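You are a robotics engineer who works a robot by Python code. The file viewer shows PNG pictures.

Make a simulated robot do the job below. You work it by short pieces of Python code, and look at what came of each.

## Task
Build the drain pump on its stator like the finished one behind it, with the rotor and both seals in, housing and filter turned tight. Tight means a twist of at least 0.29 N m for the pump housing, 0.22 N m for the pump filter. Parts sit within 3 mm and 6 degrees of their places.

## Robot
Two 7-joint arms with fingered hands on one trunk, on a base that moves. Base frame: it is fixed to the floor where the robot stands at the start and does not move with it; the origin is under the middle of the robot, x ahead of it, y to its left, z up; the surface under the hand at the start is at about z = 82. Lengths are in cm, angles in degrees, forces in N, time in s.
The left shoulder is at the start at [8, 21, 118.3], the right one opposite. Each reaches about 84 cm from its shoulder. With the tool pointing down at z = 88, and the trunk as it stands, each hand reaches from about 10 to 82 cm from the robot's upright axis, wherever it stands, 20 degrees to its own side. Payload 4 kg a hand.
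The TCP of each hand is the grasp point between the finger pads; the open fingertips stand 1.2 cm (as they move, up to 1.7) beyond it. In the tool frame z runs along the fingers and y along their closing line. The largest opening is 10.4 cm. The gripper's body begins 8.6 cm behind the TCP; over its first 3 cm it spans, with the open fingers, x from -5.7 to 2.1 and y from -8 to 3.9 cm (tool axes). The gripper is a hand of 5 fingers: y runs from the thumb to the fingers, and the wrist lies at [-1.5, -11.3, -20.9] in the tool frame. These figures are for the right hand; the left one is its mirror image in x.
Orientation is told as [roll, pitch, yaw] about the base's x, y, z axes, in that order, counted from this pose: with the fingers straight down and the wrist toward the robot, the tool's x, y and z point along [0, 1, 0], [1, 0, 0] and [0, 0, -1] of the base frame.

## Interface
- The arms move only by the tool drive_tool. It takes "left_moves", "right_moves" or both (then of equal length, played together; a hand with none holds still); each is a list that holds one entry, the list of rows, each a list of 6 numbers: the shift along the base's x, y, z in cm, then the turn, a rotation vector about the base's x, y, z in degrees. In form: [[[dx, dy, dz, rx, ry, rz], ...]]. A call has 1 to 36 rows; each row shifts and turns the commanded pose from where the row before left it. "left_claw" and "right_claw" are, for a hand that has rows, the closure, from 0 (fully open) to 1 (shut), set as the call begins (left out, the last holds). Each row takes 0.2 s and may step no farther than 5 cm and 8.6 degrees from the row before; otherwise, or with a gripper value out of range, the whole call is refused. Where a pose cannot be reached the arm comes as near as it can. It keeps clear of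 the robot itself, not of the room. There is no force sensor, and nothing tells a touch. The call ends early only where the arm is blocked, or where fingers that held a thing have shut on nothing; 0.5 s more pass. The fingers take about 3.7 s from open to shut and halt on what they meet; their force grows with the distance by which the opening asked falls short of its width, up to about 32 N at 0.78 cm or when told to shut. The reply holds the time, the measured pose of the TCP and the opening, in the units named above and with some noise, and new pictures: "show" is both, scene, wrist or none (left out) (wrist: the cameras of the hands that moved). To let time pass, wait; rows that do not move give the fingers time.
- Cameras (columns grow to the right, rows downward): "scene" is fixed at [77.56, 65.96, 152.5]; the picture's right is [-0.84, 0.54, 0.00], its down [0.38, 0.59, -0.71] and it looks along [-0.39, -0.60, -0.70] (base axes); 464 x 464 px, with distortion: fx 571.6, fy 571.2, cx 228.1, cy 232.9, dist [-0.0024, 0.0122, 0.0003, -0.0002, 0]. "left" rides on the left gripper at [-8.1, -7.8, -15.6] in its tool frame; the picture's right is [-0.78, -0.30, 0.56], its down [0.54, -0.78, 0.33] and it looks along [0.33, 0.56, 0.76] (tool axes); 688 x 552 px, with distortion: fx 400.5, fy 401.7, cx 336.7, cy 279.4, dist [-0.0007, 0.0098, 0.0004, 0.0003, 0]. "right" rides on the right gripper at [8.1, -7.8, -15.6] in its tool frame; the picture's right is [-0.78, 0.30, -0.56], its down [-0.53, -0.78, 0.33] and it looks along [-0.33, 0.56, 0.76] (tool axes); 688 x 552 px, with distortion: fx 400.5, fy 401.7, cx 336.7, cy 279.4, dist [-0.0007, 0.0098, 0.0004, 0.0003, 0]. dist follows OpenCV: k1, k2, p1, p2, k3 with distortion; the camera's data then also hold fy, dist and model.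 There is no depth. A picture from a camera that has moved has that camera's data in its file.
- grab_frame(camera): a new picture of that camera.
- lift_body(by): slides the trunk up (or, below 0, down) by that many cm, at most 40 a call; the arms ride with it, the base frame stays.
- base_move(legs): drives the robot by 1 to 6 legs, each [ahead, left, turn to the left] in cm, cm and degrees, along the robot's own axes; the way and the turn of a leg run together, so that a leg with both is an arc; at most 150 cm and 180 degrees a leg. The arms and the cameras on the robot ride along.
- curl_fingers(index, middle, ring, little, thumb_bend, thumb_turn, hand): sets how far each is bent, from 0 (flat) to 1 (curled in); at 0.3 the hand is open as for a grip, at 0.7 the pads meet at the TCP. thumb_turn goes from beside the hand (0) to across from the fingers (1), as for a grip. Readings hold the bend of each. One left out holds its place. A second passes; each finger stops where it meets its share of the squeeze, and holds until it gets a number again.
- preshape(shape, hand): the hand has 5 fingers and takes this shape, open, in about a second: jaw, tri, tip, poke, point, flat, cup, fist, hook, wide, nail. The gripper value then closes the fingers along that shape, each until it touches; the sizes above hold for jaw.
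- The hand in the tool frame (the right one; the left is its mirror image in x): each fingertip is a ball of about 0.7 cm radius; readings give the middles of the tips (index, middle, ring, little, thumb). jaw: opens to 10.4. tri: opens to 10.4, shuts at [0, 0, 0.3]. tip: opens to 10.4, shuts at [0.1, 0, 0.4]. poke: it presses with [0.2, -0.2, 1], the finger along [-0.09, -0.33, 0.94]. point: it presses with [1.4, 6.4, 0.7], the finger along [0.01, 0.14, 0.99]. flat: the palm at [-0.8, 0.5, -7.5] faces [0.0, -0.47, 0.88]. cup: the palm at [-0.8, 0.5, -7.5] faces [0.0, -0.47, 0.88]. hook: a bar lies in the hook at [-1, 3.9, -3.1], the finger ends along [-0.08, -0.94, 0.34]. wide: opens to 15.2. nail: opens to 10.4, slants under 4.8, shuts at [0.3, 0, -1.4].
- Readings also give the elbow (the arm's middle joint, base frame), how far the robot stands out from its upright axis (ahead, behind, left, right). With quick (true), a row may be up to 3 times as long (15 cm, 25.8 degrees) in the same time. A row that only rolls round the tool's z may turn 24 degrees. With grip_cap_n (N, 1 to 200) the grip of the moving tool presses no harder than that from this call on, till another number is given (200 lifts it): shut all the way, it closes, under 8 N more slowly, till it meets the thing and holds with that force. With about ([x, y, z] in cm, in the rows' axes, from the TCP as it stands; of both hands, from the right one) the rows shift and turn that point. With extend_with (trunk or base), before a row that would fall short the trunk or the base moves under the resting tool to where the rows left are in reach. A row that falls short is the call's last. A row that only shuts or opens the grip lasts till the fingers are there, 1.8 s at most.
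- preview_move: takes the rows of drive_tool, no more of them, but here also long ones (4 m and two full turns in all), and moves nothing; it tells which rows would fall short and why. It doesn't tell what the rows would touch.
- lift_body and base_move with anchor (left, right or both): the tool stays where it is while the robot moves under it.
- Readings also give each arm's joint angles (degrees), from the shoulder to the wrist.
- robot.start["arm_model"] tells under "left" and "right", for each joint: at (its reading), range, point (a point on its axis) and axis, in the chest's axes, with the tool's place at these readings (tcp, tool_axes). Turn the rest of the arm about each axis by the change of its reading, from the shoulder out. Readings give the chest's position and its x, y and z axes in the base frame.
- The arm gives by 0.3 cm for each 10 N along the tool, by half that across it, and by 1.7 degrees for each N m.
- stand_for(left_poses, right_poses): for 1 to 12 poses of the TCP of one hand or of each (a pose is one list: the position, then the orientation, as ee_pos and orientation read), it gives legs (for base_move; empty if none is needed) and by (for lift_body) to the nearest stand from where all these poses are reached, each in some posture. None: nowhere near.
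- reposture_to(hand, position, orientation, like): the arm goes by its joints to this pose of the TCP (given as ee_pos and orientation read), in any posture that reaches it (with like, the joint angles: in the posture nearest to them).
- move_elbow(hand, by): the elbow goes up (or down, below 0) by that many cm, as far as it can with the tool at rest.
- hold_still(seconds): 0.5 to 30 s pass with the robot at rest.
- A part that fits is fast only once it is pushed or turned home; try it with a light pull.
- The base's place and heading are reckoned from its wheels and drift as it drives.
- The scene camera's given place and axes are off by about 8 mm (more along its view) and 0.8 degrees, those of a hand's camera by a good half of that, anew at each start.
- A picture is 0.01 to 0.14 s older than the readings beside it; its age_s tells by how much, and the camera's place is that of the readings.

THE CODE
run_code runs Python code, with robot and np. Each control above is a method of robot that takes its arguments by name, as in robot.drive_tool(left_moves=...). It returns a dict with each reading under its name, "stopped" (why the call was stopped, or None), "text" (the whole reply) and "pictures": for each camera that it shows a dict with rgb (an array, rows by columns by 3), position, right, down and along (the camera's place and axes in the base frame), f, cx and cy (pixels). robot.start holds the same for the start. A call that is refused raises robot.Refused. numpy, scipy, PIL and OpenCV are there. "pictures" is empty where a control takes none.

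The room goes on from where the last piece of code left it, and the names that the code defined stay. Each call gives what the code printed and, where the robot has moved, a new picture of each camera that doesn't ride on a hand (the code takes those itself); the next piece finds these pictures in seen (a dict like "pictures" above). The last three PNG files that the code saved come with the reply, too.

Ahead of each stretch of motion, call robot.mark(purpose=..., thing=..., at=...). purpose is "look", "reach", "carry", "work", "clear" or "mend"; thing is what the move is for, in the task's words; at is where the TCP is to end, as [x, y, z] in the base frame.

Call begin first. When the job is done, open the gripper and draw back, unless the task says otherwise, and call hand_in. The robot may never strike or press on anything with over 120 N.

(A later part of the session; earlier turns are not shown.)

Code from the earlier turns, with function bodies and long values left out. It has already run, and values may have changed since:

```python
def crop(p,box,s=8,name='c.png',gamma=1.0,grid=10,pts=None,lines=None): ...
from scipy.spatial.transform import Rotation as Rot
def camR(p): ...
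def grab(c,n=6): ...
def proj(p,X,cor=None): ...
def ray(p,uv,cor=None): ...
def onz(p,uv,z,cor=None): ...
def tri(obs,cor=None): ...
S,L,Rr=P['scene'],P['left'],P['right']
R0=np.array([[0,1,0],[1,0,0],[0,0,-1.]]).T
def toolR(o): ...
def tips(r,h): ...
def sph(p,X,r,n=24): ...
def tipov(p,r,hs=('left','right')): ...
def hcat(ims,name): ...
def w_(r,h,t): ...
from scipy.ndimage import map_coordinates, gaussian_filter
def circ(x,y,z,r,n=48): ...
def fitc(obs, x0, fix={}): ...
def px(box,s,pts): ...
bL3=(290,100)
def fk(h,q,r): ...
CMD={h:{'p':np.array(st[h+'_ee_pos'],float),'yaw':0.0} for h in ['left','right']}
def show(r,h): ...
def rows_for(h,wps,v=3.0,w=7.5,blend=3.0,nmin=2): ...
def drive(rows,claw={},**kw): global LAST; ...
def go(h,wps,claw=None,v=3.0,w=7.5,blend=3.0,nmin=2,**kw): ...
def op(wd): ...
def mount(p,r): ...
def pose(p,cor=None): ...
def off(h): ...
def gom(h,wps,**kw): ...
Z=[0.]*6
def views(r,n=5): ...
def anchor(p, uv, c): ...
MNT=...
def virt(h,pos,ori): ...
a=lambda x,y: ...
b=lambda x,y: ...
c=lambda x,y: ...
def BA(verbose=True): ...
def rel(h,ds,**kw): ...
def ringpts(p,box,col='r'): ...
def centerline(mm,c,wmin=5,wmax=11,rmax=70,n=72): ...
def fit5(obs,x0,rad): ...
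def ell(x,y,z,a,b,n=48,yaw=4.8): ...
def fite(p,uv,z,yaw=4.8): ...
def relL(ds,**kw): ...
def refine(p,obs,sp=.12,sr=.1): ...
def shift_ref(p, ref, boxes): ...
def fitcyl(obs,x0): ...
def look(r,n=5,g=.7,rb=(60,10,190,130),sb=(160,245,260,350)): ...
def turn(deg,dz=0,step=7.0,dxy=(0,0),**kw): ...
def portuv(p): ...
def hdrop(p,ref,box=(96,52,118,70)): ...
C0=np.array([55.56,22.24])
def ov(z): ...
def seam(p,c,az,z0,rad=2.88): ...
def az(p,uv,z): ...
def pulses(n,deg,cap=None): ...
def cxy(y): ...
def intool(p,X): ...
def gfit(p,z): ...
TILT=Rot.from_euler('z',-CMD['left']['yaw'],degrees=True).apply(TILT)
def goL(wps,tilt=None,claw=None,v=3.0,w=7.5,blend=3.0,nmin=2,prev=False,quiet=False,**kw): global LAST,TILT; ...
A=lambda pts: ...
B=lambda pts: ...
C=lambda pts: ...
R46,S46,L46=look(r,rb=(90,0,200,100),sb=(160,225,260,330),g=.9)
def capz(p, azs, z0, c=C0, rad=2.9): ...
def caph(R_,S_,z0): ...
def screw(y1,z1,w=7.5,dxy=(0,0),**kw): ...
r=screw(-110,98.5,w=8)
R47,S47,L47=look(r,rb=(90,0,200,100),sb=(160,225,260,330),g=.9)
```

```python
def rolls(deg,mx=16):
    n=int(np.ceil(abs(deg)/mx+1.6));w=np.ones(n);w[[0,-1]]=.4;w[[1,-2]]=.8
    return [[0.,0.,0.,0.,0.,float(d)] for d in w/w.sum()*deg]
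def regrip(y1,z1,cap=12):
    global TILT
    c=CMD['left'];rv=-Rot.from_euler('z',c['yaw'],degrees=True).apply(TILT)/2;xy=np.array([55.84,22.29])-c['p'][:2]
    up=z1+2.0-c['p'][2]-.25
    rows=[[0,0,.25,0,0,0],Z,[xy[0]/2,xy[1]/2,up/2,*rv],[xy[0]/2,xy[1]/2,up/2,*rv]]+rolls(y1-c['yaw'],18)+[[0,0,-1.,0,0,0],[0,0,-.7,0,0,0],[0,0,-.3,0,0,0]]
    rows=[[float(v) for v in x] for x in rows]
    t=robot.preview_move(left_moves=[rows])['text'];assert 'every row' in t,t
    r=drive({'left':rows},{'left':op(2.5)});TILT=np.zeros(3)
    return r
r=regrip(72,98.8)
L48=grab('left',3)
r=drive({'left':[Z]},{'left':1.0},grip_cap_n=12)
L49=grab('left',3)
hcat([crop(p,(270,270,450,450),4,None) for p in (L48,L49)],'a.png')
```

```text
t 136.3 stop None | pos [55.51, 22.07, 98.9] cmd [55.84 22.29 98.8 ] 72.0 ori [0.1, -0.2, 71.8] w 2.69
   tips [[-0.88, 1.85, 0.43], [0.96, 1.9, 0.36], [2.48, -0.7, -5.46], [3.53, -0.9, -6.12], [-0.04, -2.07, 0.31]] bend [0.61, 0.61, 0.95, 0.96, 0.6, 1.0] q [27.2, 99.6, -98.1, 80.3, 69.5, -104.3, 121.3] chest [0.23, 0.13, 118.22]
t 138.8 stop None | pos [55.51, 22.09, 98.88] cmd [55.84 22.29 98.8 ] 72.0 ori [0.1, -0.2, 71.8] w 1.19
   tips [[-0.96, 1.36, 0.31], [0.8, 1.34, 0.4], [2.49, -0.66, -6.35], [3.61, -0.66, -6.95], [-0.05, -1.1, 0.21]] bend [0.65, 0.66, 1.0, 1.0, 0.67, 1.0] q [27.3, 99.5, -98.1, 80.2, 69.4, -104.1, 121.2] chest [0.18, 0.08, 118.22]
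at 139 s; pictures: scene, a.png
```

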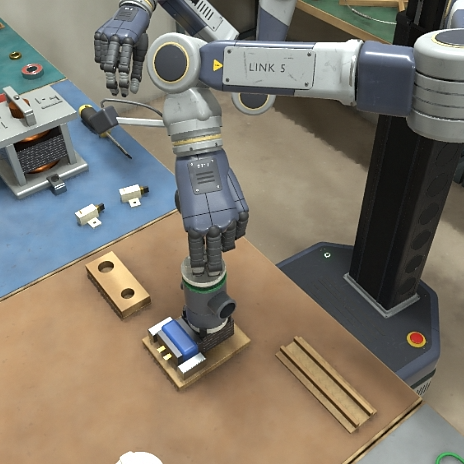

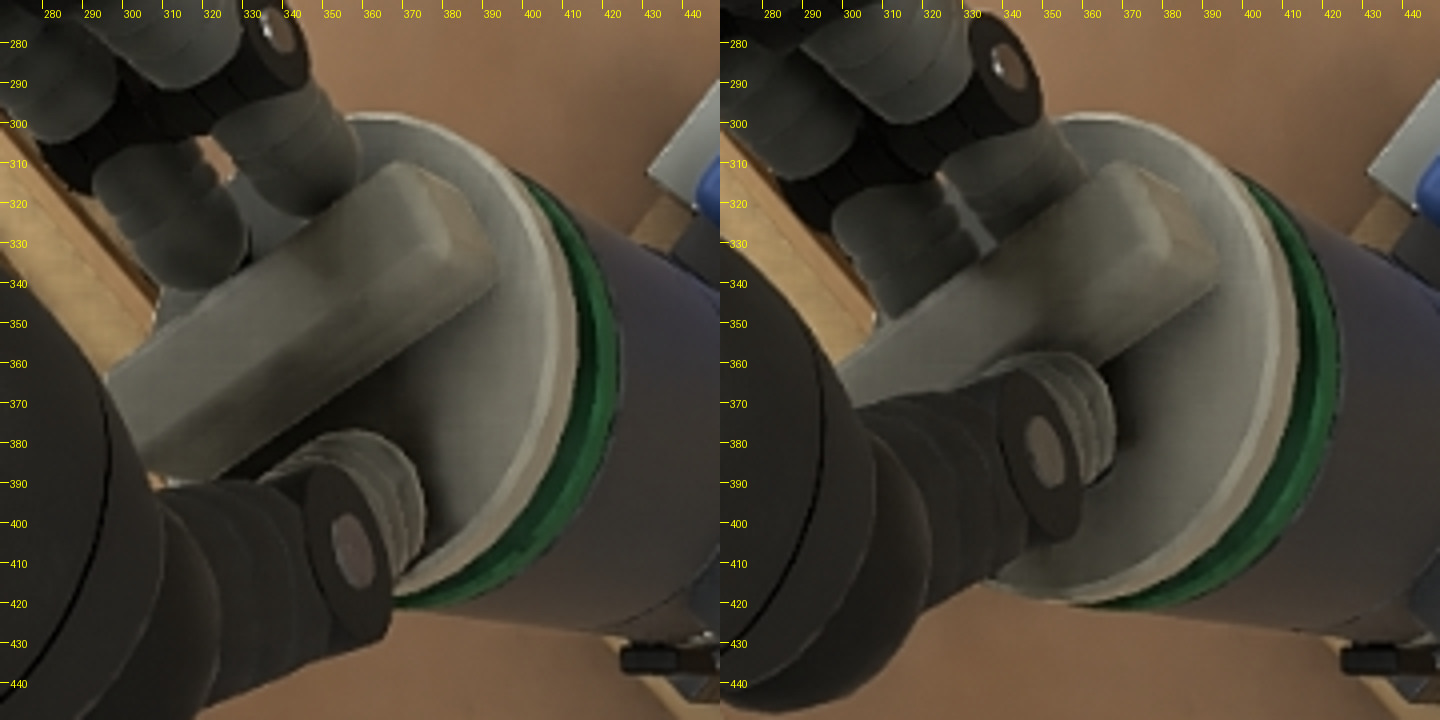

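```python
def stroke(deg,dz,dy=0,mx=13,**kw):
    rows=rolls(deg,mx);rows[0][1:3]=[dy/2,dz*.7];rows[-1][1:3]=[dy/2,dz*.3]
    t=robot.preview_move(left_moves=[rows])['text'];assert 'every row' in t,t
    r=drive({'left':rows},**kw);print('LAG',round((r['left_orientation'][2]-CMD['left']['yaw']+180)%360-180,2));return r
def lookf(r,z0):
    R_,S_,L_=look(r,4,rb=(90,0,200,100),sb=(160,225,260,330),g=.9);caph(R_,S_,z0);crop(L_,(270,270,490,470),4,'b.png',gamma=.9,grid=20);return R_,S_,L_
r=stroke(-180,-.3,.1)
R50,S50,L50=lookf(r,96.6)
```

```text
t 142.4 stop None | pos [55.54, 22.29, 98.63] cmd [55.84 22.39 98.5 ] -108.0 ori [0.2, -0.1, -107.9] w 1.2
   tips [[-0.79, 1.41, 0.31], [0.72, 1.28, 0.35], [2.58, -0.45, -6.52], [3.65, -0.5, -7.12], [-0.04, -1.08, 0.27]] bend [0.65, 0.67, 1.0, 1.0, 0.66, 1.0] q [35.6, 87.1, -79.7, 46.7, 118.0, -98.6, -92.9] chest [0.4, -0.02, 118.3]
LAG 0.1
shift [[-0.12999999523162842, -0.1599999964237213], [0.029999999329447746, -0.10999999940395355], [-0.05000000074505806, -0.029999999329447746]]
cap underside 96.74 96.74
at 142 s; pictures: scene, a.png, b.png
```

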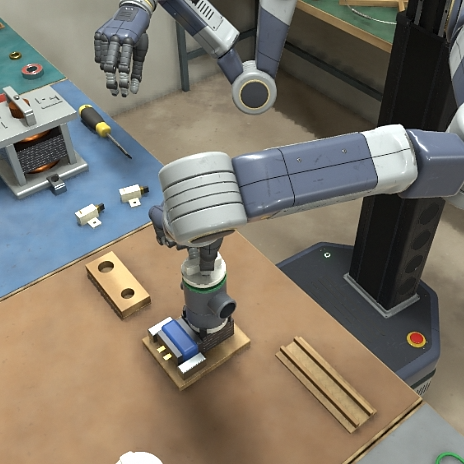

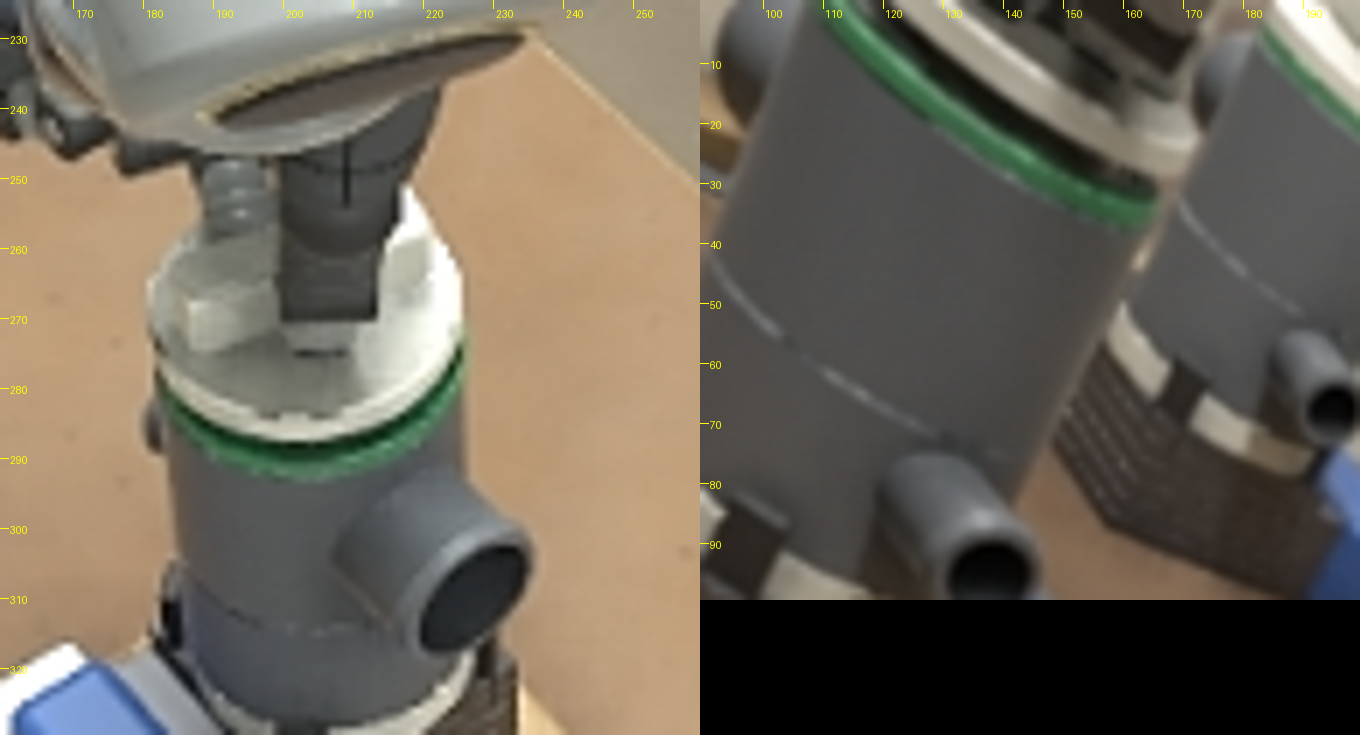

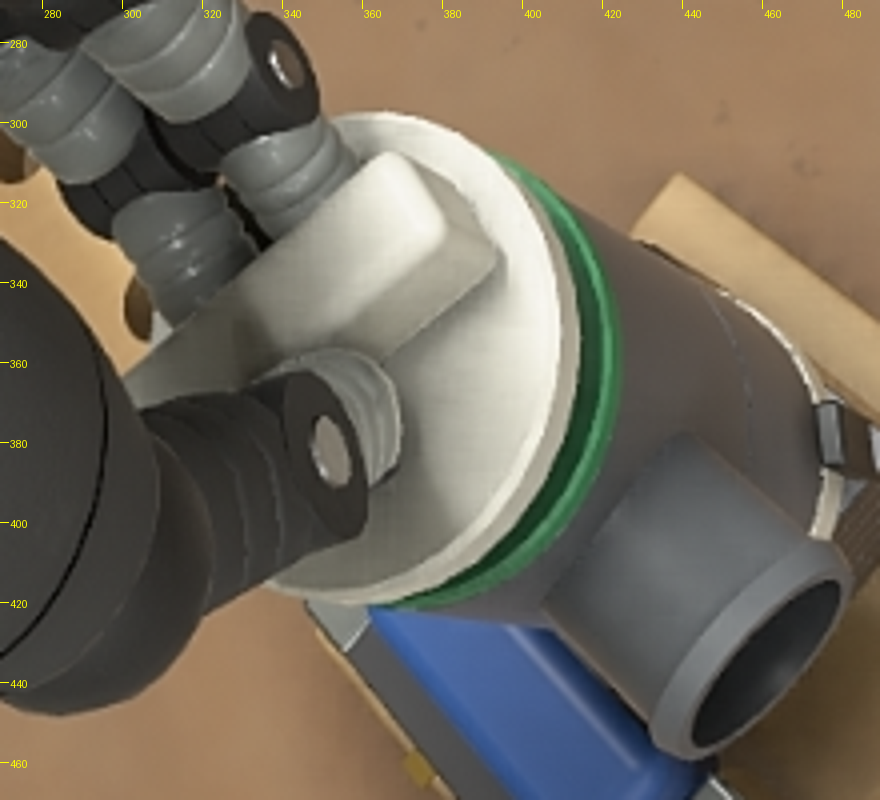

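```python
def regrip(y1,z1,xy1=(55.86,22.42)):
    c=CMD['left'];xy=np.array(xy1)-c['p'][:2];up=z1+2.0-c['p'][2]-.1
    rows=[[0,0,.1,0,0,0],Z,[xy[0]/2,xy[1]/2,up/2,0,0,0],[xy[0]/2,xy[1]/2,up/2,0,0,0]]+rolls(y1-c['yaw'],18)+[[0,0,-1.,0,0,0],[0,0,-.7,0,0,0],[0,0,-.3,0,0,0]]
    rows=[[float(v) for v in x] for x in rows]
    t=robot.preview_move(left_moves=[rows])['text'];assert 'every row' in t,t
    r=drive({'left':rows},{'left':op(2.4)})
    assert r['left_ee_pos'][2]-z1<.3 and not r['stopped']
    r=drive({'left':[Z]},{'left':1.0},grip_cap_n=14)
    assert .7<r['left_gripper_width']<1.5
    return r
for z in (98.58,98.38):
    r=regrip(76,z)
    r=stroke(-185,-.27,-.12)
    R51,S51,L51=lookf(r,z-2.05)
```

```text
t 146.4 stop None | pos [55.51, 22.3, 98.55] cmd [55.86 22.42 98.58] 76.0 ori [-0.2, 0.0, 75.8] w 2.44
   tips [[-0.83, 1.91, 0.32], [0.93, 1.94, 0.44], [2.56, -0.76, -5.5], [3.59, -0.85, -6.17], [0.01, -2.0, 0.3]] bend [0.61, 0.61, 0.95, 0.96, 0.61, 1.0] q [26.0, 101.3, -101.4, 78.3, 73.4, -103.1, 124.8] chest [0.41, -0.07, 118.28]
t 147.9 stop None | pos [55.52, 22.31, 98.51] cmd [55.86 22.42 98.58] 76.0 ori [-0.2, 0.0, 75.8] w 1.09
   tips [[-0.77, 1.22, 0.32], [0.87, 1.12, 0.42], [2.5, -0.75, -6.06], [3.63, -0.81, -6.71], [0.02, -1.29, 0.25]] bend [0.66, 0.68, 0.99, 1.0, 0.65, 1.0] q [26.0, 101.3, -101.4, 78.3, 73.4, -103.1, 124.8] chest [0.42, -0.06, 118.28]
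t 151.5 stop None | pos [55.49, 22.15, 98.46] cmd [55.86 22.3  98.31] -109.0 ori [0.0, -0.5, -109.3] w 1.04
   tips [[-0.77, 1.22, 0.32], [0.87, 1.12, 0.42], [2.5, -0.45, -6.53], [3.73, -0.53, -7.02], [0.01, -1.17, 0.23]] bend [0.66, 0.68, 1.0, 1.0, 0.66, 1.0] q [34.9, 88.0, -81.5, 45.6, 120.0, -99.2, -94.6] chest [0.32, -0.07, 118.11]
LAG -0.3
shift [[0.46000000834465027, -0.23000000417232513], [0.3700000047683716, -0.28999999165534973], [0.27000001072883606, -0.23000000417232513]]
cap underside 96.53 96.53
t 155.7 stop None | pos [55.65, 22.31, 98.4] cmd [55.86 22.42 98.38] 76.0 ori [-0.1, -0.1, 75.7] w 2.49
   tips [[-0.84, 1.91, 0.38], [0.95, 1.91, 0.38], [2.45, -0.7, -5.7], [3.62, -0.78, -6.17], [0.06, -2.03, 0.31]] bend [0.61, 0.61, 0.95, 0.96, 0.6, 1.0] q [25.7, 101.7, -102.3, 78.0, 74.0, -102.4, 124.8] chest [0.33, -0.06, 118.23]
t 157.4 stop None | pos [55.55, 22.4, 98.43] cmd [55.86 22.42 98.38] 76.0 ori [-0.1, -0.2, 75.7] w 0.67
   tips [[-0.97, 0.99, 0.43], [0.81, 0.97, 0.43], [2.53, -0.69, -6.13], [3.57, -0.77, -6.71], [-0.03, -1.4, 0.31]] bend [0.66, 0.67, 0.99, 1.0, 0.65, 1.0] q [25.8, 101.7, -102.3, 78.1, 73.9, -102.5, 124.8] chest [0.33, 0.06, 118.25]
Traceback (most recent call last):
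  File "code69", line 13, in <module>
    r=regrip(76,z)
  File "code69", line 10, in regrip
    assert .7<r['left_gripper_width']<1.5
           ^^^^^^^^^^^^^^^^^^^^^^^^^^^^^^
AssertionError
at 157 s; pictures: scene, a.png, b.png
```

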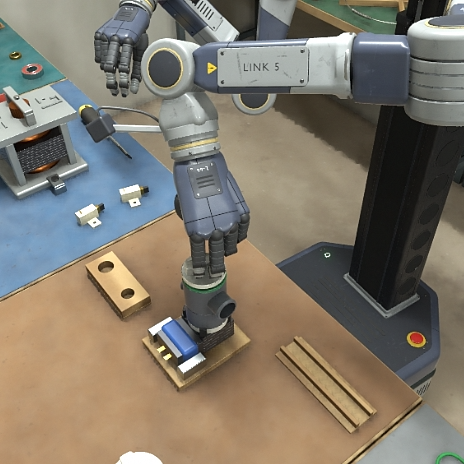

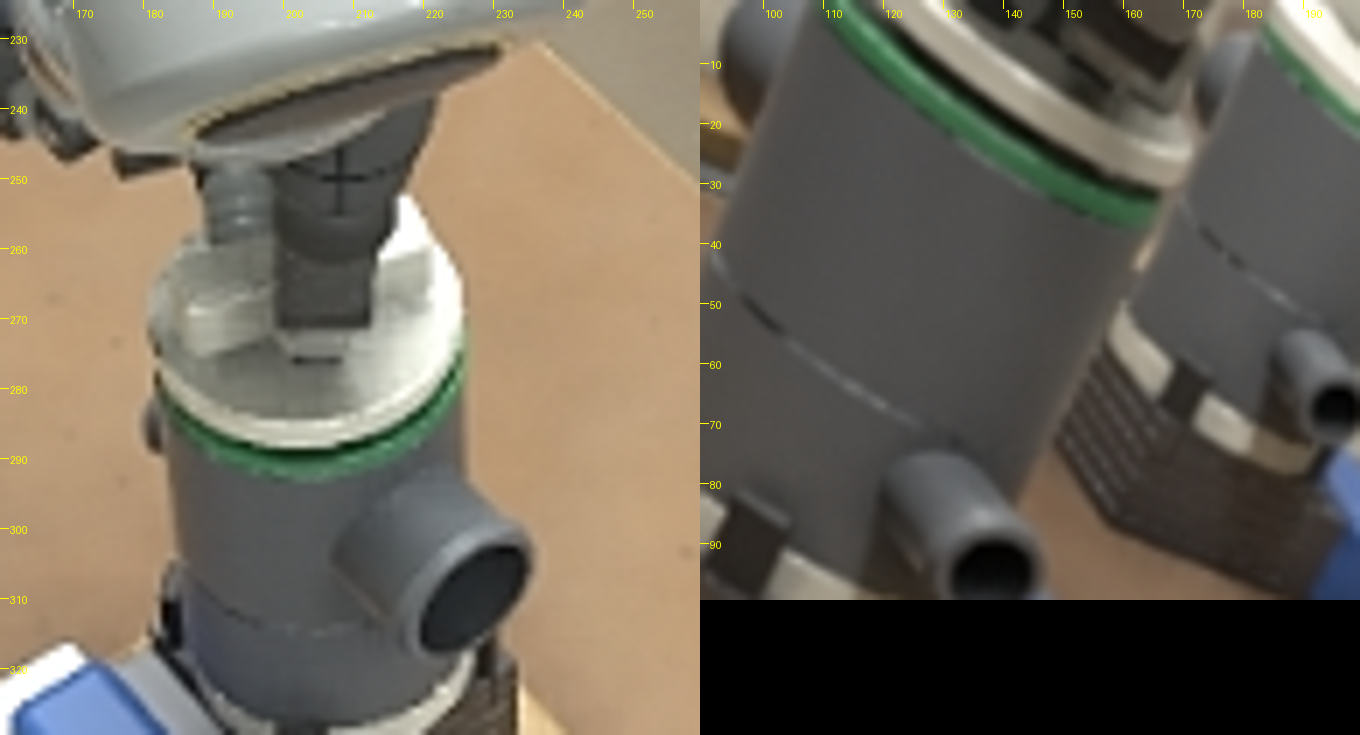

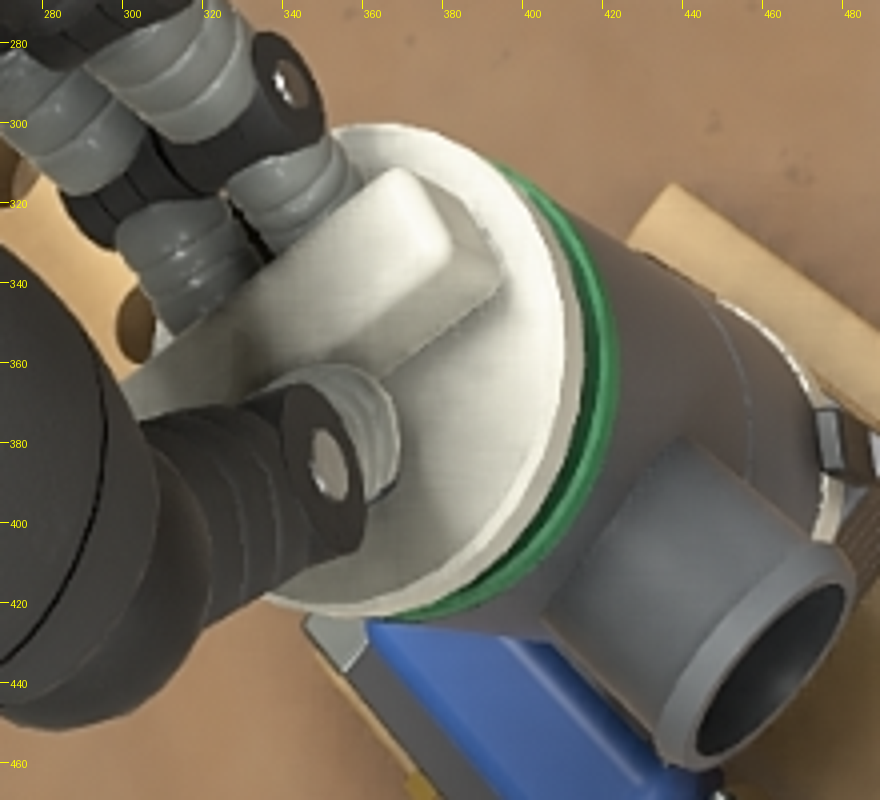

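```python
L52=grab('left',3);crop(L52,(270,270,450,450),4,'c.png',gamma=.7)
r=stroke(-185,-.27,-.12)
R53,S53,L53=lookf(r,96.35)
```

```text
t 160.9 stop None | pos [55.56, 22.04, 98.37] cmd [55.86 22.3  98.11] -109.0 ori [-0.1, -0.2, -109.2] w 0.63
   tips [[-0.97, 0.99, 0.43], [0.93, 0.82, 0.4], [2.62, -0.47, -6.56], [3.72, -0.56, -7.0], [-0.15, -1.34, 0.28]] bend [0.66, 0.68, 1.0, 1.0, 0.65, 1.0] q [34.9, 87.4, -80.9, 46.1, 119.1, -98.9, -94.1] chest [0.34, -0.01, 118.27]
LAG -0.2
shift [[-0.05999999865889549, -0.3199999928474426], [0.10999999940395355, -0.3199999928474426], [-0.019999999552965164, -0.25999999046325684]]
cap underside 96.35 96.35
at 161 s; pictures: scene, c.png, a.png, b.png
```

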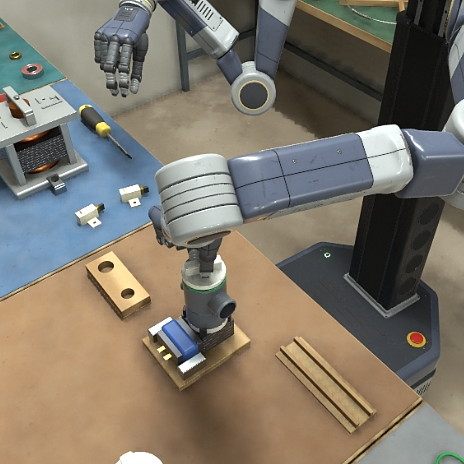

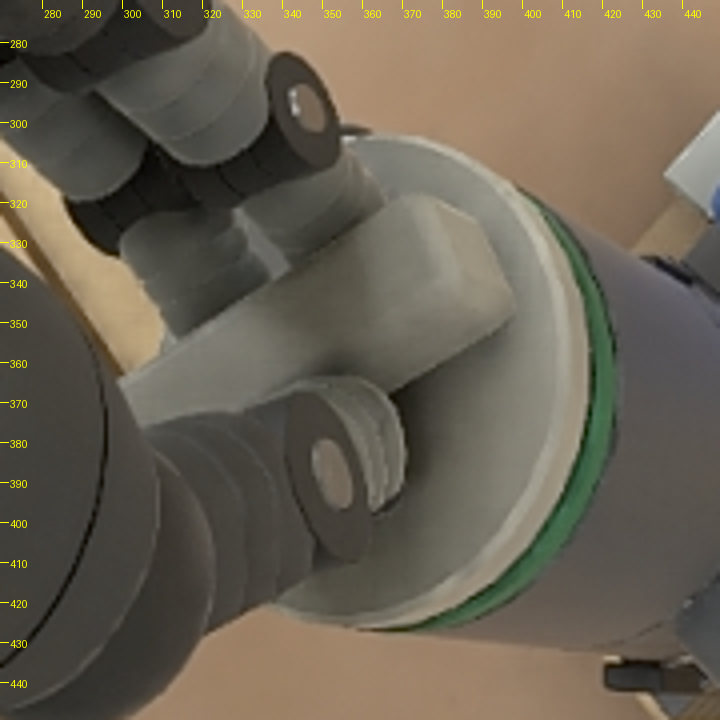

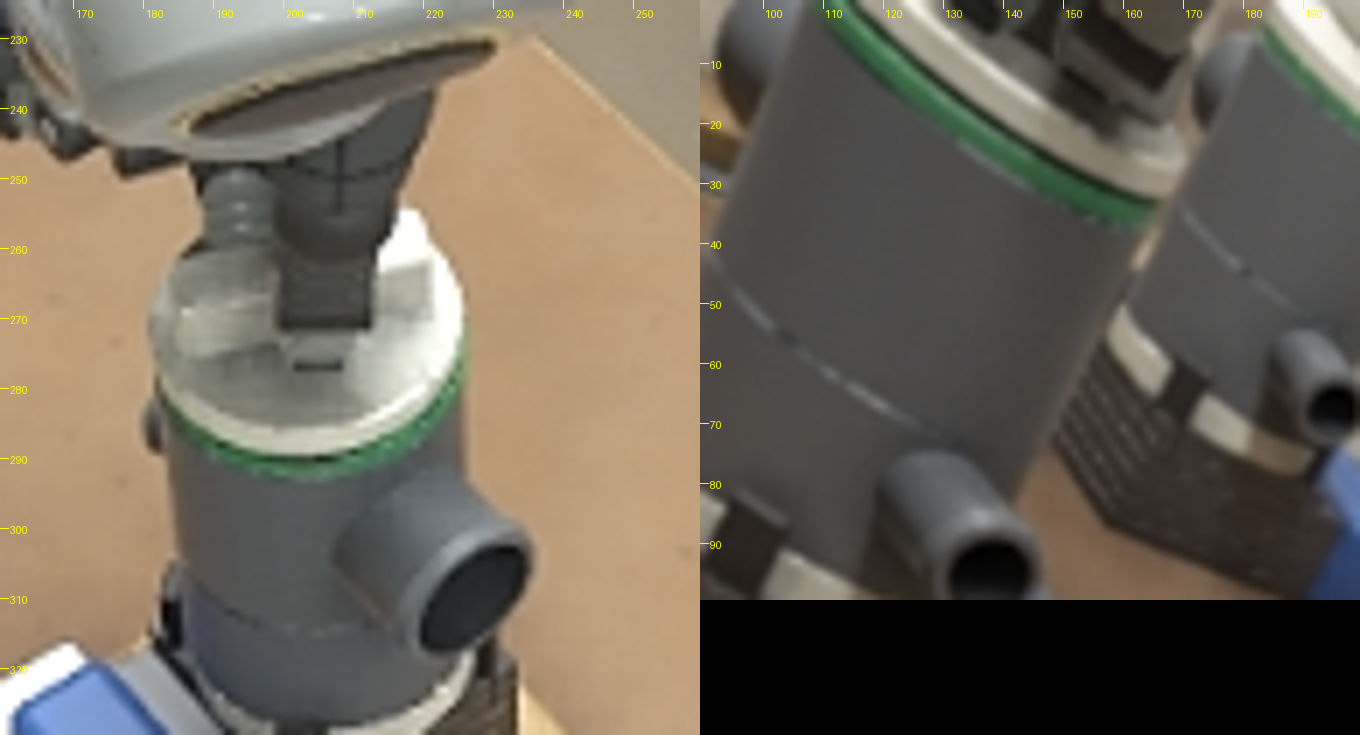

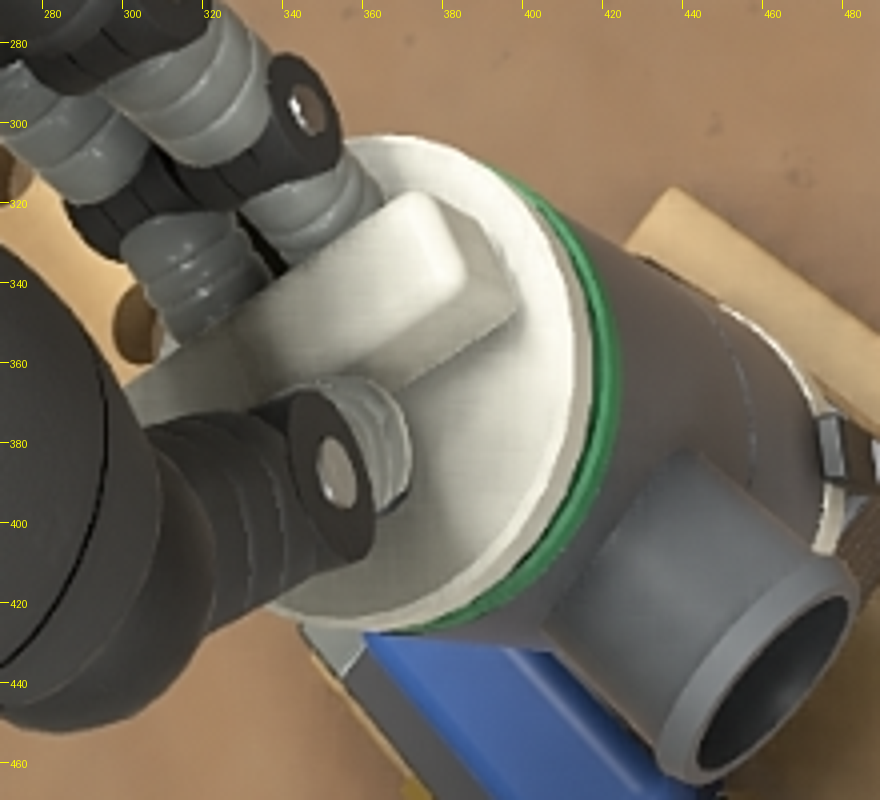

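```python
def regrip(y1,z1,xy1=(55.86,22.40),cap=14):
    c=CMD['left'];xy=np.array(xy1)-c['p'][:2];up=z1+2.0-c['p'][2]-.1
    rows=[[0,0,.1,0,0,0],Z,[xy[0]/2,xy[1]/2,up/2,0,0,0],[xy[0]/2,xy[1]/2,up/2,0,0,0]]+rolls(y1-c['yaw'],18)+[[0,0,-1.,0,0,0],[0,0,-.7,0,0,0],[0,0,-.3,0,0,0]]
    rows=[[float(v) for v in x] for x in rows]
    t=robot.preview_move(left_moves=[rows])['text'];assert 'every row' in t,t
    r=drive({'left':rows},{'left':op(2.4)})
    assert r['left_ee_pos'][2]-z1<.4 and not r['stopped']
    r=drive({'left':[Z]},{'left':1.0},grip_cap_n=cap)
    assert .4<r['left_gripper_width']<1.5
    return r
r=regrip(75,98.15)
r=stroke(-82,-.15,-.06,mx=10)
R54,S54,L54=lookf(r,96.25)
```

```text
t 165.3 stop None | pos [55.47, 22.19, 98.28] cmd [55.86 22.4  98.15] 75.0 ori [0.1, -0.1, 74.7] w 2.42
   tips [[-0.81, 1.87, 0.4], [0.87, 1.99, 0.43], [2.47, -0.78, -5.55], [3.6, -0.8, -6.19], [-0.04, -2.1, 0.31]] bend [0.61, 0.61, 0.95, 0.96, 0.61, 1.0] q [26.0, 101.7, -102.4, 78.8, 73.7, -102.0, 124.5] chest [0.35, -0.01, 118.29]
t 166.8 stop None | pos [55.62, 22.18, 98.23] cmd [55.86 22.4  98.15] 75.0 ori [0.2, -0.1, 74.7] w 0.68
   tips [[-0.85, 1.06, 0.38], [0.88, 1.13, 0.46], [2.42, -0.79, -5.97], [3.58, -0.84, -6.54], [-0.04, -1.31, 0.31]] bend [0.67, 0.66, 0.98, 0.99, 0.67, 1.0] q [26.0, 101.8, -102.4, 78.8, 73.7, -102.0, 124.4] chest [0.36, 0.01, 118.29]
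t 169.2 stop None | pos [55.73, 22.33, 98.19] cmd [55.86 22.34 98.  ] -7.0 ori [0.2, 0.0, -7.1] w 0.67
   tips [[-0.85, 1.06, 0.38], [0.92, 1.08, 0.41], [2.53, -0.51, -6.53], [3.72, -0.65, -7.12], [-0.04, -1.31, 0.31]] bend [0.66, 0.67, 1.0, 1.0, 0.67, 1.0] q [54.9, 98.3, -95.4, 97.6, 72.2, -54.5, 44.3] chest [0.23, -0.01, 118.13]
LAG -0.1
shift [[-0.019999999552965164, -0.10000000149011612], [0.1599999964237213, -0.07000000029802322], [0.0, -0.05999999865889549]]
cap underside 96.27 96.27
at 169 s; pictures: scene, a.png, b.png
```

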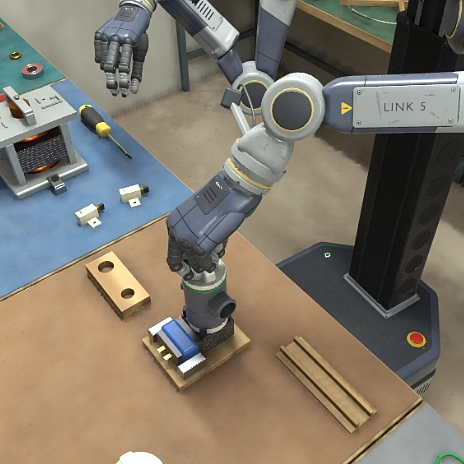

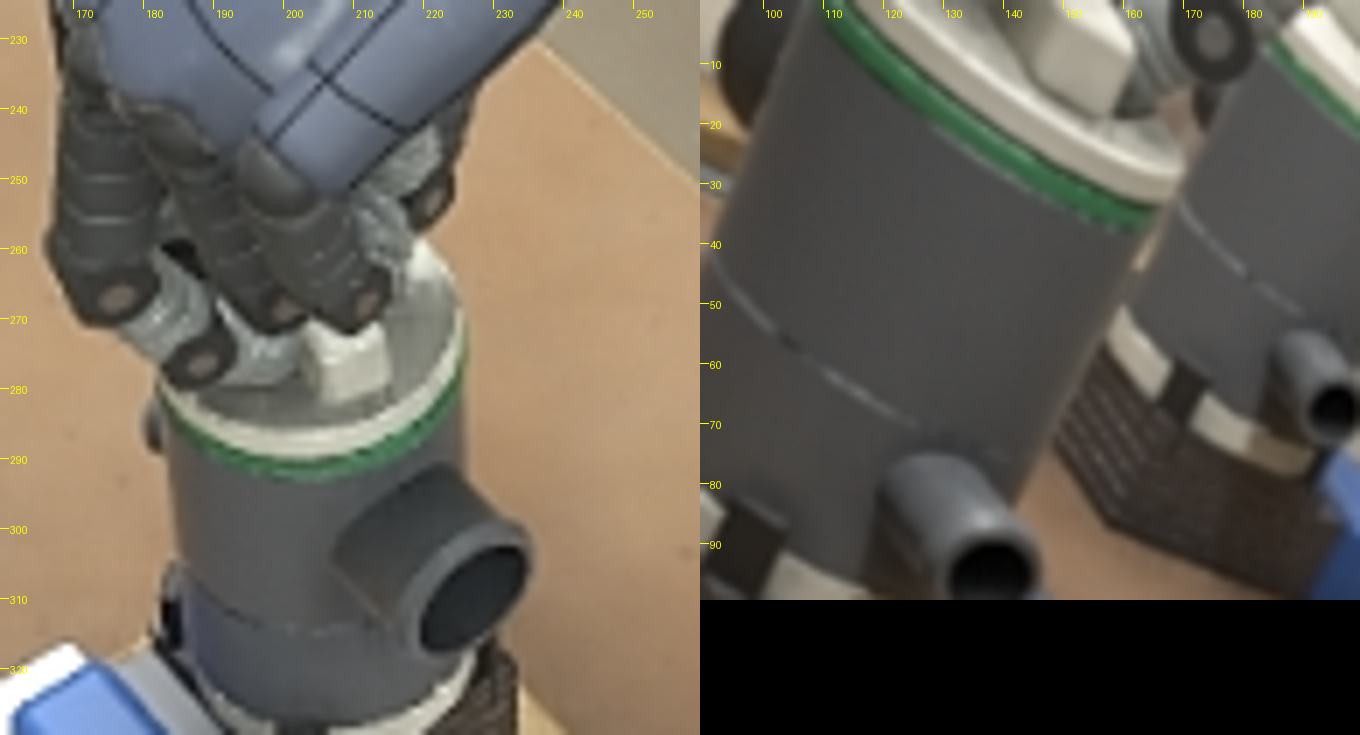

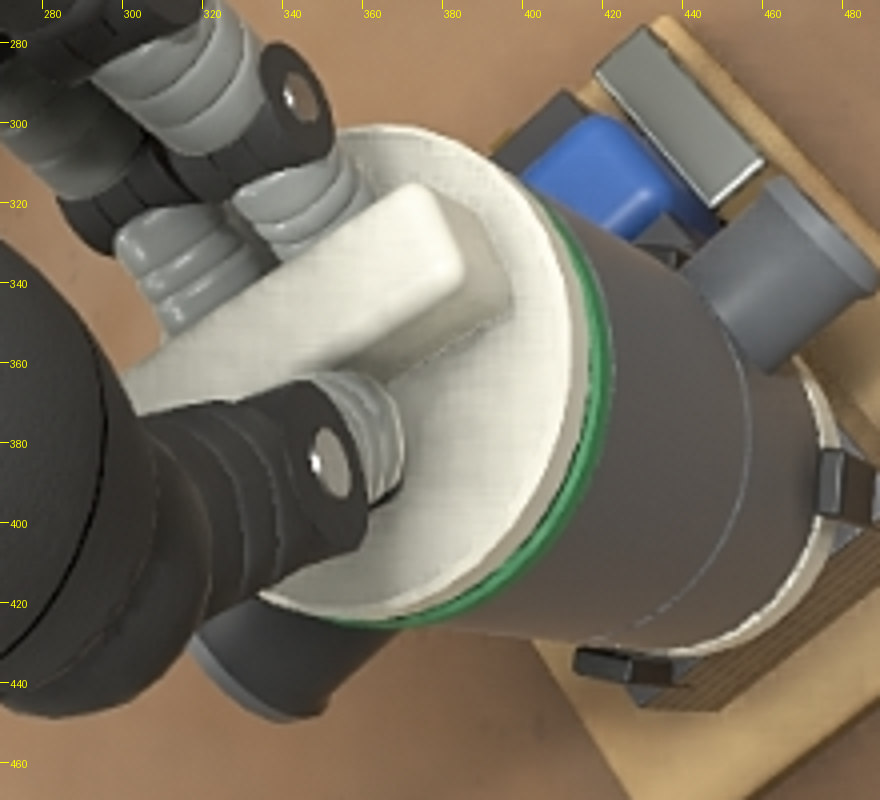

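```python
def barang(p,ztop):
    # direction of the bar's far top edge (against the fingers), as a hand yaw
    g=gaussian_filter(p['rgb'].mean(2),.8);best=None
    for a in np.arange(-20,50,.5):
        y=np.radians(CMD['left']['yaw']+a);n=np.array([np.cos(y),np.sin(y),0]);t=np.array([-n[1],n[0],0]);s=np.linspace(-2,1.6,30)
        for d in np.arange(.3,1.0,.04):
            X=np.r_[C0,ztop]+np.outer(s,t)+n*d
            u=proj(p,np.vstack([X-n*.06,X+n*.06]));v=map_coordinates(g,[u[:,1],u[:,0]],order=1);sc=np.mean(np.sqrt(np.clip(v[:30]-v[30:],0,None)))
            if best is None or sc>best[0]:best=(sc,a,d)
    return round(best[1],1),round(best[0],1)
print([barang(p,98.15) for p in (L54,)])
r=stroke(-52,-.06,-.04,mx=10)
Lx=grab('left',2);b=barang(Lx,98.1);print(b)
if b[0]<9:
    r=stroke(-50,-.06,0,mx=10)
R55,S55,L55=lookf(r,96.15);print(barang(L55,98.05))
```

```text
[(np.float64(1.5), np.float64(7.0))]
t 171.0 stop None | pos [55.63, 22.16, 98.14] cmd [55.86 22.3  97.94] -59.0 ori [0.0, -0.4, -59.5] w 0.67
   tips [[-0.85, 1.06, 0.38], [0.92, 1.08, 0.41], [2.58, -0.47, -6.55], [3.72, -0.65, -7.12], [-0.04, -1.31, 0.31]] bend [0.67, 0.67, 1.0, 1.0, 0.67, 1.0] q [53.8, 86.9, -84.5, 77.3, 109.0, -64.8, -40.6] chest [0.37, 0.13, 118.41]
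LAG -0.5
(np.float64(2.5), np.float64(6.1))
t 172.8 stop None | pos [55.55, 22.16, 97.96] cmd [55.86 22.3  97.88] -109.0 ori [0.2, -0.4, -109.2] w 0.67
   tips [[-0.85, 1.06, 0.38], [0.92, 1.08, 0.41], [2.58, -0.47, -6.55], [3.72, -0.65, -7.12], [0.12, -1.3, 0.34]] bend [0.67, 0.67, 1.0, 1.0, 0.67, 1.0] q [35.3, 86.2, -79.9, 46.4, 117.7, -98.6, -94.3] chest [0.24, 0.06, 118.57]
LAG -0.2
shift [[-0.029999999329447746, -0.27000001072883606], [0.05000000074505806, -0.27000001072883606], [-0.09000000357627869, -0.07999999821186066]]
cap underside 96.15 96.15
(np.float64(3.0), np.float64(4.7))
at 173 s; pictures: scene, a.png, b.png
```

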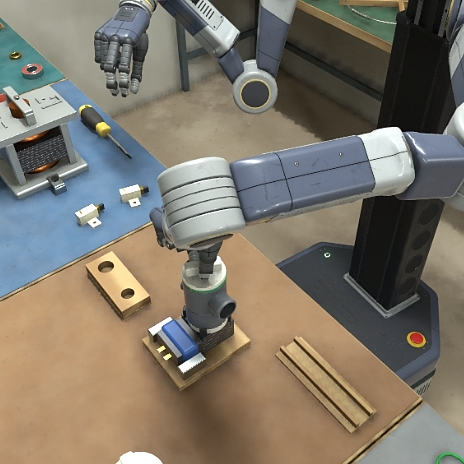

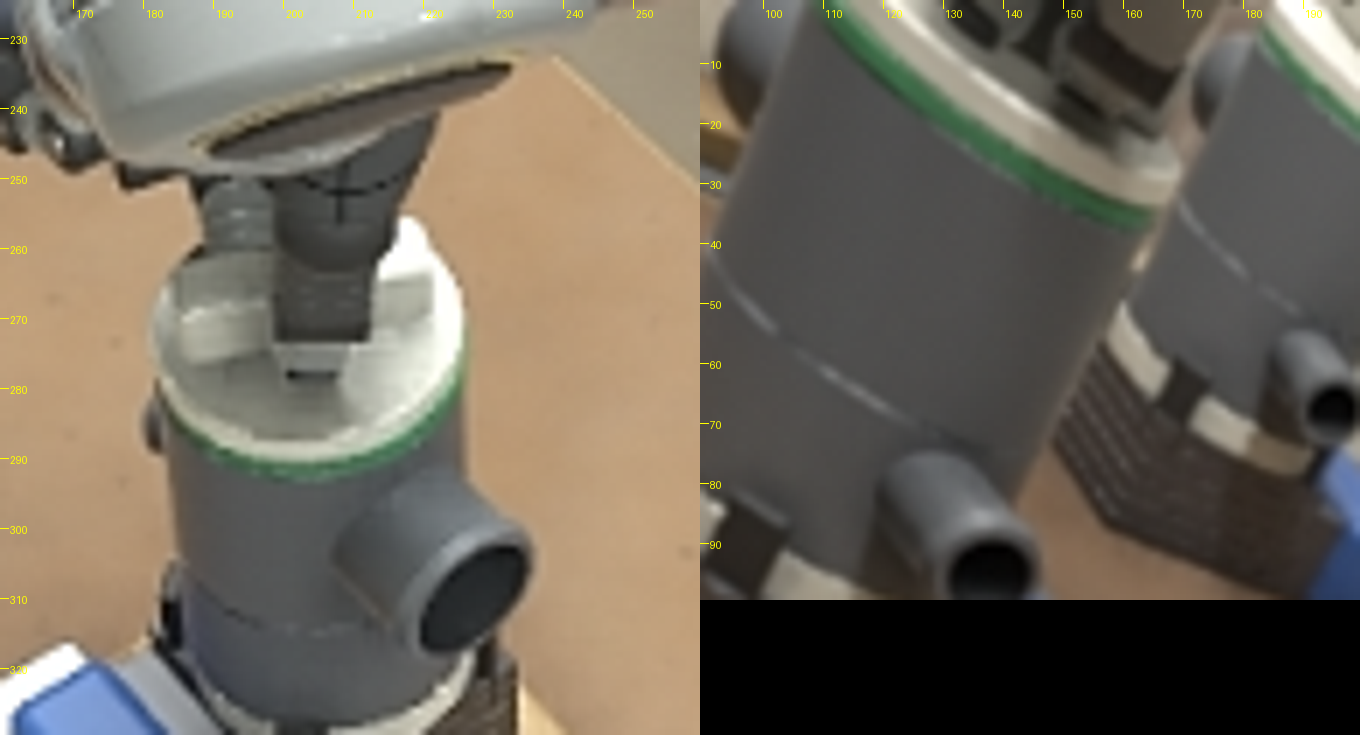

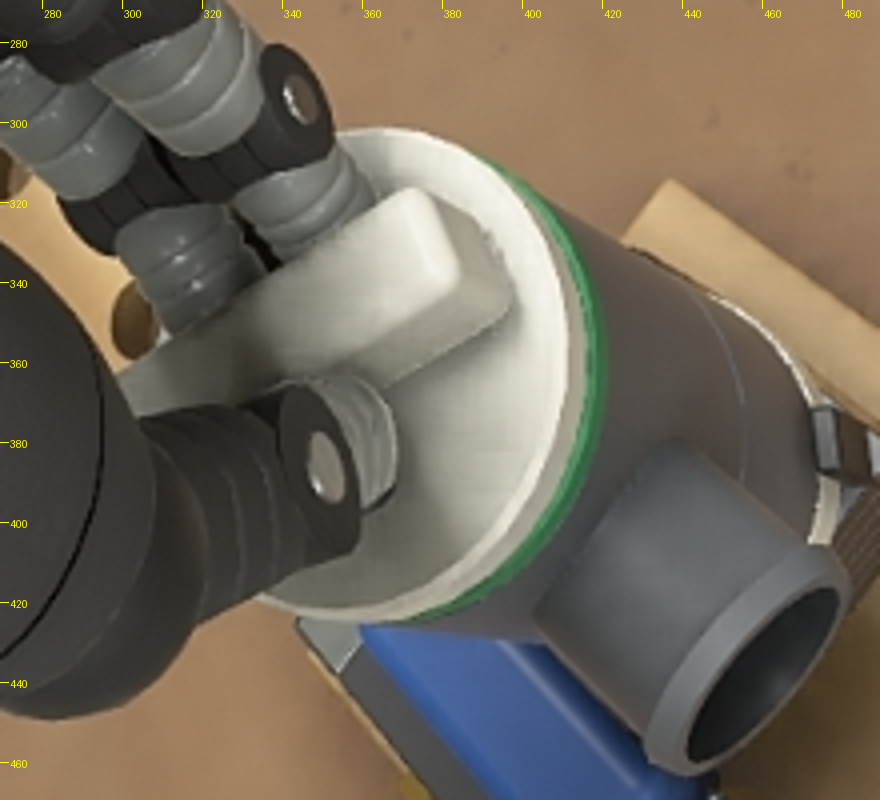

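```python
r=regrip(74,97.87,cap=20)
r=stroke(-58,-.15,-.04,mx=10)
Lx=grab('left',2);b=barang(Lx,98.0);print(b)
if b[0]<12:
    r=drive({'left':[[0,0,0,0,0,-4.]]*5})
R56,S56,L56=lookf(r,96.1);print(barang(L56,98.0))
```

```text
t 176.9 stop None | pos [55.55, 22.38, 97.91] cmd [55.86 22.4  97.87] 74.0 ori [-0.1, 0.0, 73.8] w 2.38
   tips [[-0.81, 1.99, 0.45], [0.89, 1.86, 0.43], [2.49, -0.73, -5.58], [3.67, -0.93, -6.19], [-0.01, -1.98, 0.3]] bend [0.6, 0.61, 0.95, 0.96, 0.61, 1.0] q [26.3, 101.5, -102.7, 79.3, 73.3, -101.1, 124.1] chest [0.38, -0.0, 118.39]
t 178.4 stop None | pos [55.54, 22.33, 98.0] cmd [55.86 22.4  97.87] 74.0 ori [-0.1, -0.1, 73.8] w 0.74
   tips [[-1.0, 0.95, 0.3], [0.96, 1.09, 0.34], [2.55, -0.71, -6.11], [3.6, -0.68, -6.72], [-0.01, -1.29, 0.36]] bend [0.67, 0.67, 0.99, 1.0, 0.66, 1.0] q [26.4, 101.5, -102.7, 79.4, 73.2, -101.1, 124.1] chest [0.38, 0.01, 118.38]
t 180.4 stop None | pos [55.63, 22.35, 97.98] cmd [55.86 22.36 97.72] 16.0 ori [0.0, -0.3, 16.2] w 0.71
   tips [[-1.0, 0.95, 0.3], [0.92, 0.99, 0.34], [2.51, -0.5, -6.5], [3.7, -0.61, -7.13], [-0.1, -1.38, 0.26]] bend [0.67, 0.68, 1.0, 1.0, 0.66, 1.0] q [48.1, 100.2, -97.6, 98.8, 62.4, -68.1, 75.6] chest [0.23, 0.13, 118.32]
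LAG 0.2
(np.float64(-0.5), np.float64(6.9))
t 181.8 stop None | pos [55.67, 22.41, 97.98] cmd [55.86 22.36 97.72] -4.0 ori [0.1, -0.3, -3.5] w 0.73
   tips [[-0.8, 1.18, 0.34], [0.79, 0.84, 0.33], [2.51, -0.5, -6.5], [3.7, -0.61, -7.13], [-0.43, -1.31, 0.43]] bend [0.65, 0.7, 1.0, 1.0, 0.66, 1.0] q [54.4, 98.6, -96.1, 98.3, 69.7, -55.5, 49.9] chest [0.37, -0.01, 118.26]
shift [[-0.3400000035762787, -0.30000001192092896], [-0.15000000596046448, -0.3199999928474426], [-0.3100000023841858, -0.3100000023841858]]
cap underside 96.08 96.08
(np.float64(18.0), np.float64(6.7))
at 182 s; pictures: scene, a.png, b.png
```

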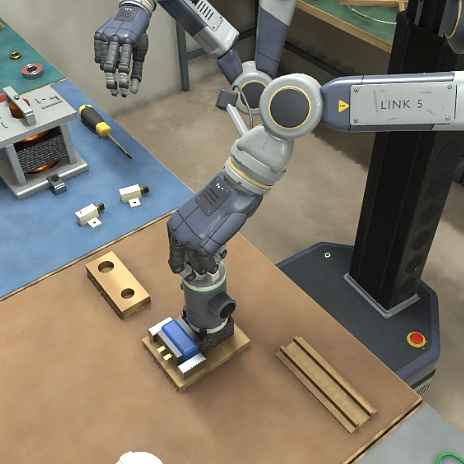

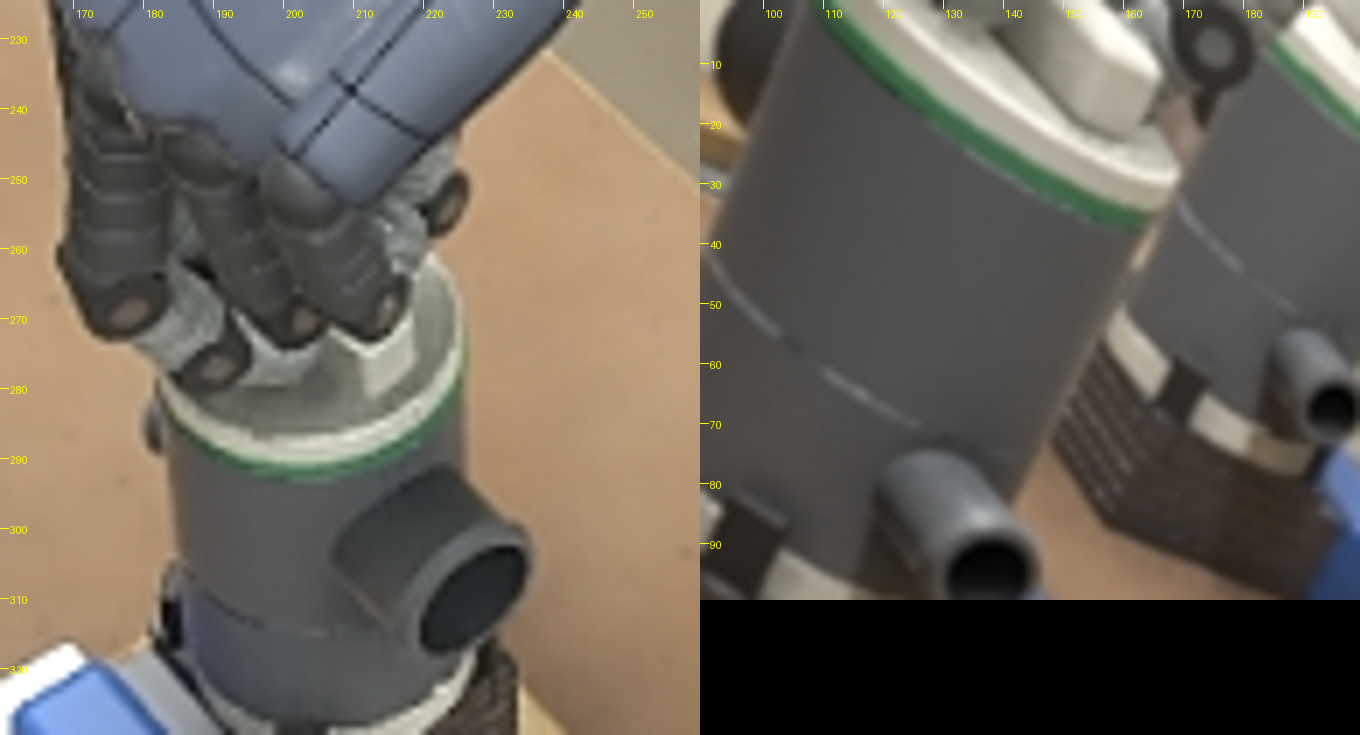

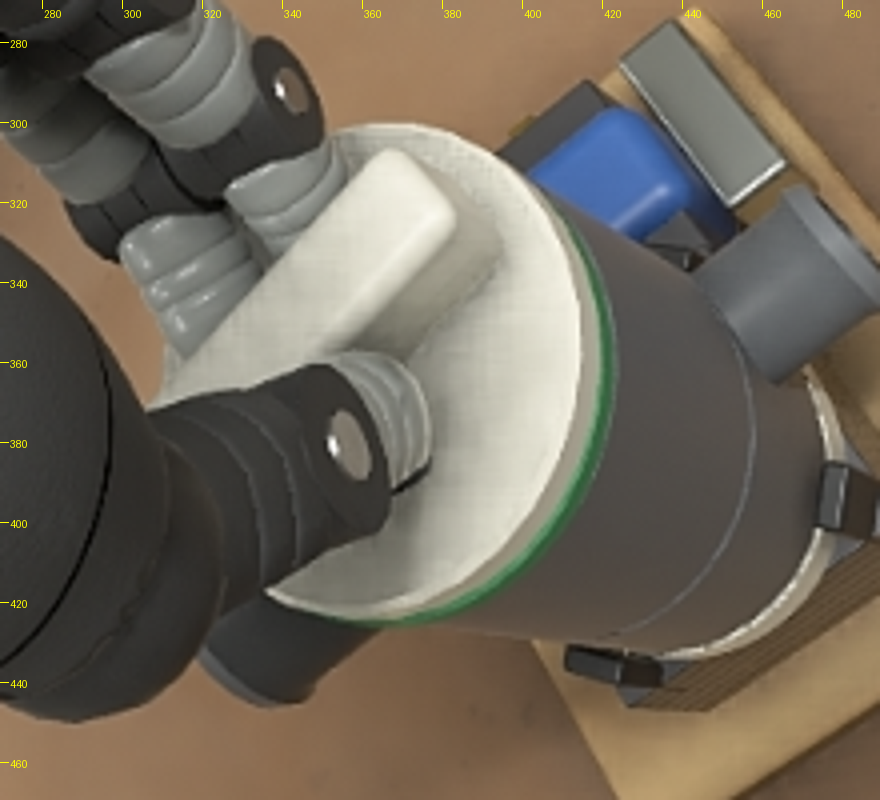

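```python
r=drive({'left':[[0,0,-.05,0,0,0]]+[[0,0,0,0,0,-3.5]]*4},grip_cap_n=32)
print('LAG',r['left_orientation'][2]-CMD['left']['yaw'])
R57,S57,L57=lookf(r,96.1);print(barang(L57,98.0))
def camyaw(p):
    Rt=camR(p)@np.linalg.inv(MNT['left'][1]);return Rot.from_matrix(Rt@R0.T).as_euler('xyz',degrees=True)
print([camyaw(p) for p in (L54,L55,L56,L57)])
# sample's bar direction
for z in (96.9,):
    q=onz(L,px(bL3,9,[(97,320),(375,85)]),z);d=q[0]-q[1];print(np.degrees(np.arctan2(d[1],d[0])),q)
q=onz(L,px(bL3,9,[(188,438),(460,210)]),95.45);d=q[0]-q[1];print(np.degrees(np.arctan2(d[1],d[0])),q)
q=onz(L,px(bL3,9,[(735,1046),(1025,840)]),82.13);d=q[0]-q[1];print('stator',np.degrees(np.arctan2(d[1],d[0])))
```

```text
t 183.3 stop None | pos [55.79, 22.46, 98.07] cmd [55.86 22.36 97.67] -18.0 ori [0.1, -0.4, -16.8] w 0.63
   tips [[-0.83, 1.31, 0.47], [1.3, 0.35, 0.09], [2.51, -0.5, -6.5], [3.7, -0.61, -7.13], [-0.55, -1.22, 0.33]] bend [0.65, 0.72, 1.0, 1.0, 0.66, 0.99] q [56.9, 96.6, -94.7, 95.3, 79.7, -50.4, 27.7] chest [0.38, 0.04, 118.26]
LAG 1.2000000000000277
shift [[-0.14000000059604645, -0.12999999523162842], [0.10000000149011612, -0.009999999776482582], [-0.009999999776482582, -0.07000000029802322]]
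cap underside 96.08 96.08
(np.float64(26.5), np.float64(6.2))
[array([ 0.33, -0.17, -7.08]), array([   0.31,   -0.48, -108.98]), array([ 0.17, -0.41, -3.49]), array([  0.02,  -0.52, -16.93])]
87.39041860110028 [[75.68 43.52 96.9 ]
 [75.47 38.91 96.9 ]]
88.37914535416792 [[74.53 43.53 95.45]
 [74.4  39.   95.45]]
stator 88.35921346324722
at 183 s; pictures: scene, a.png, b.png
```

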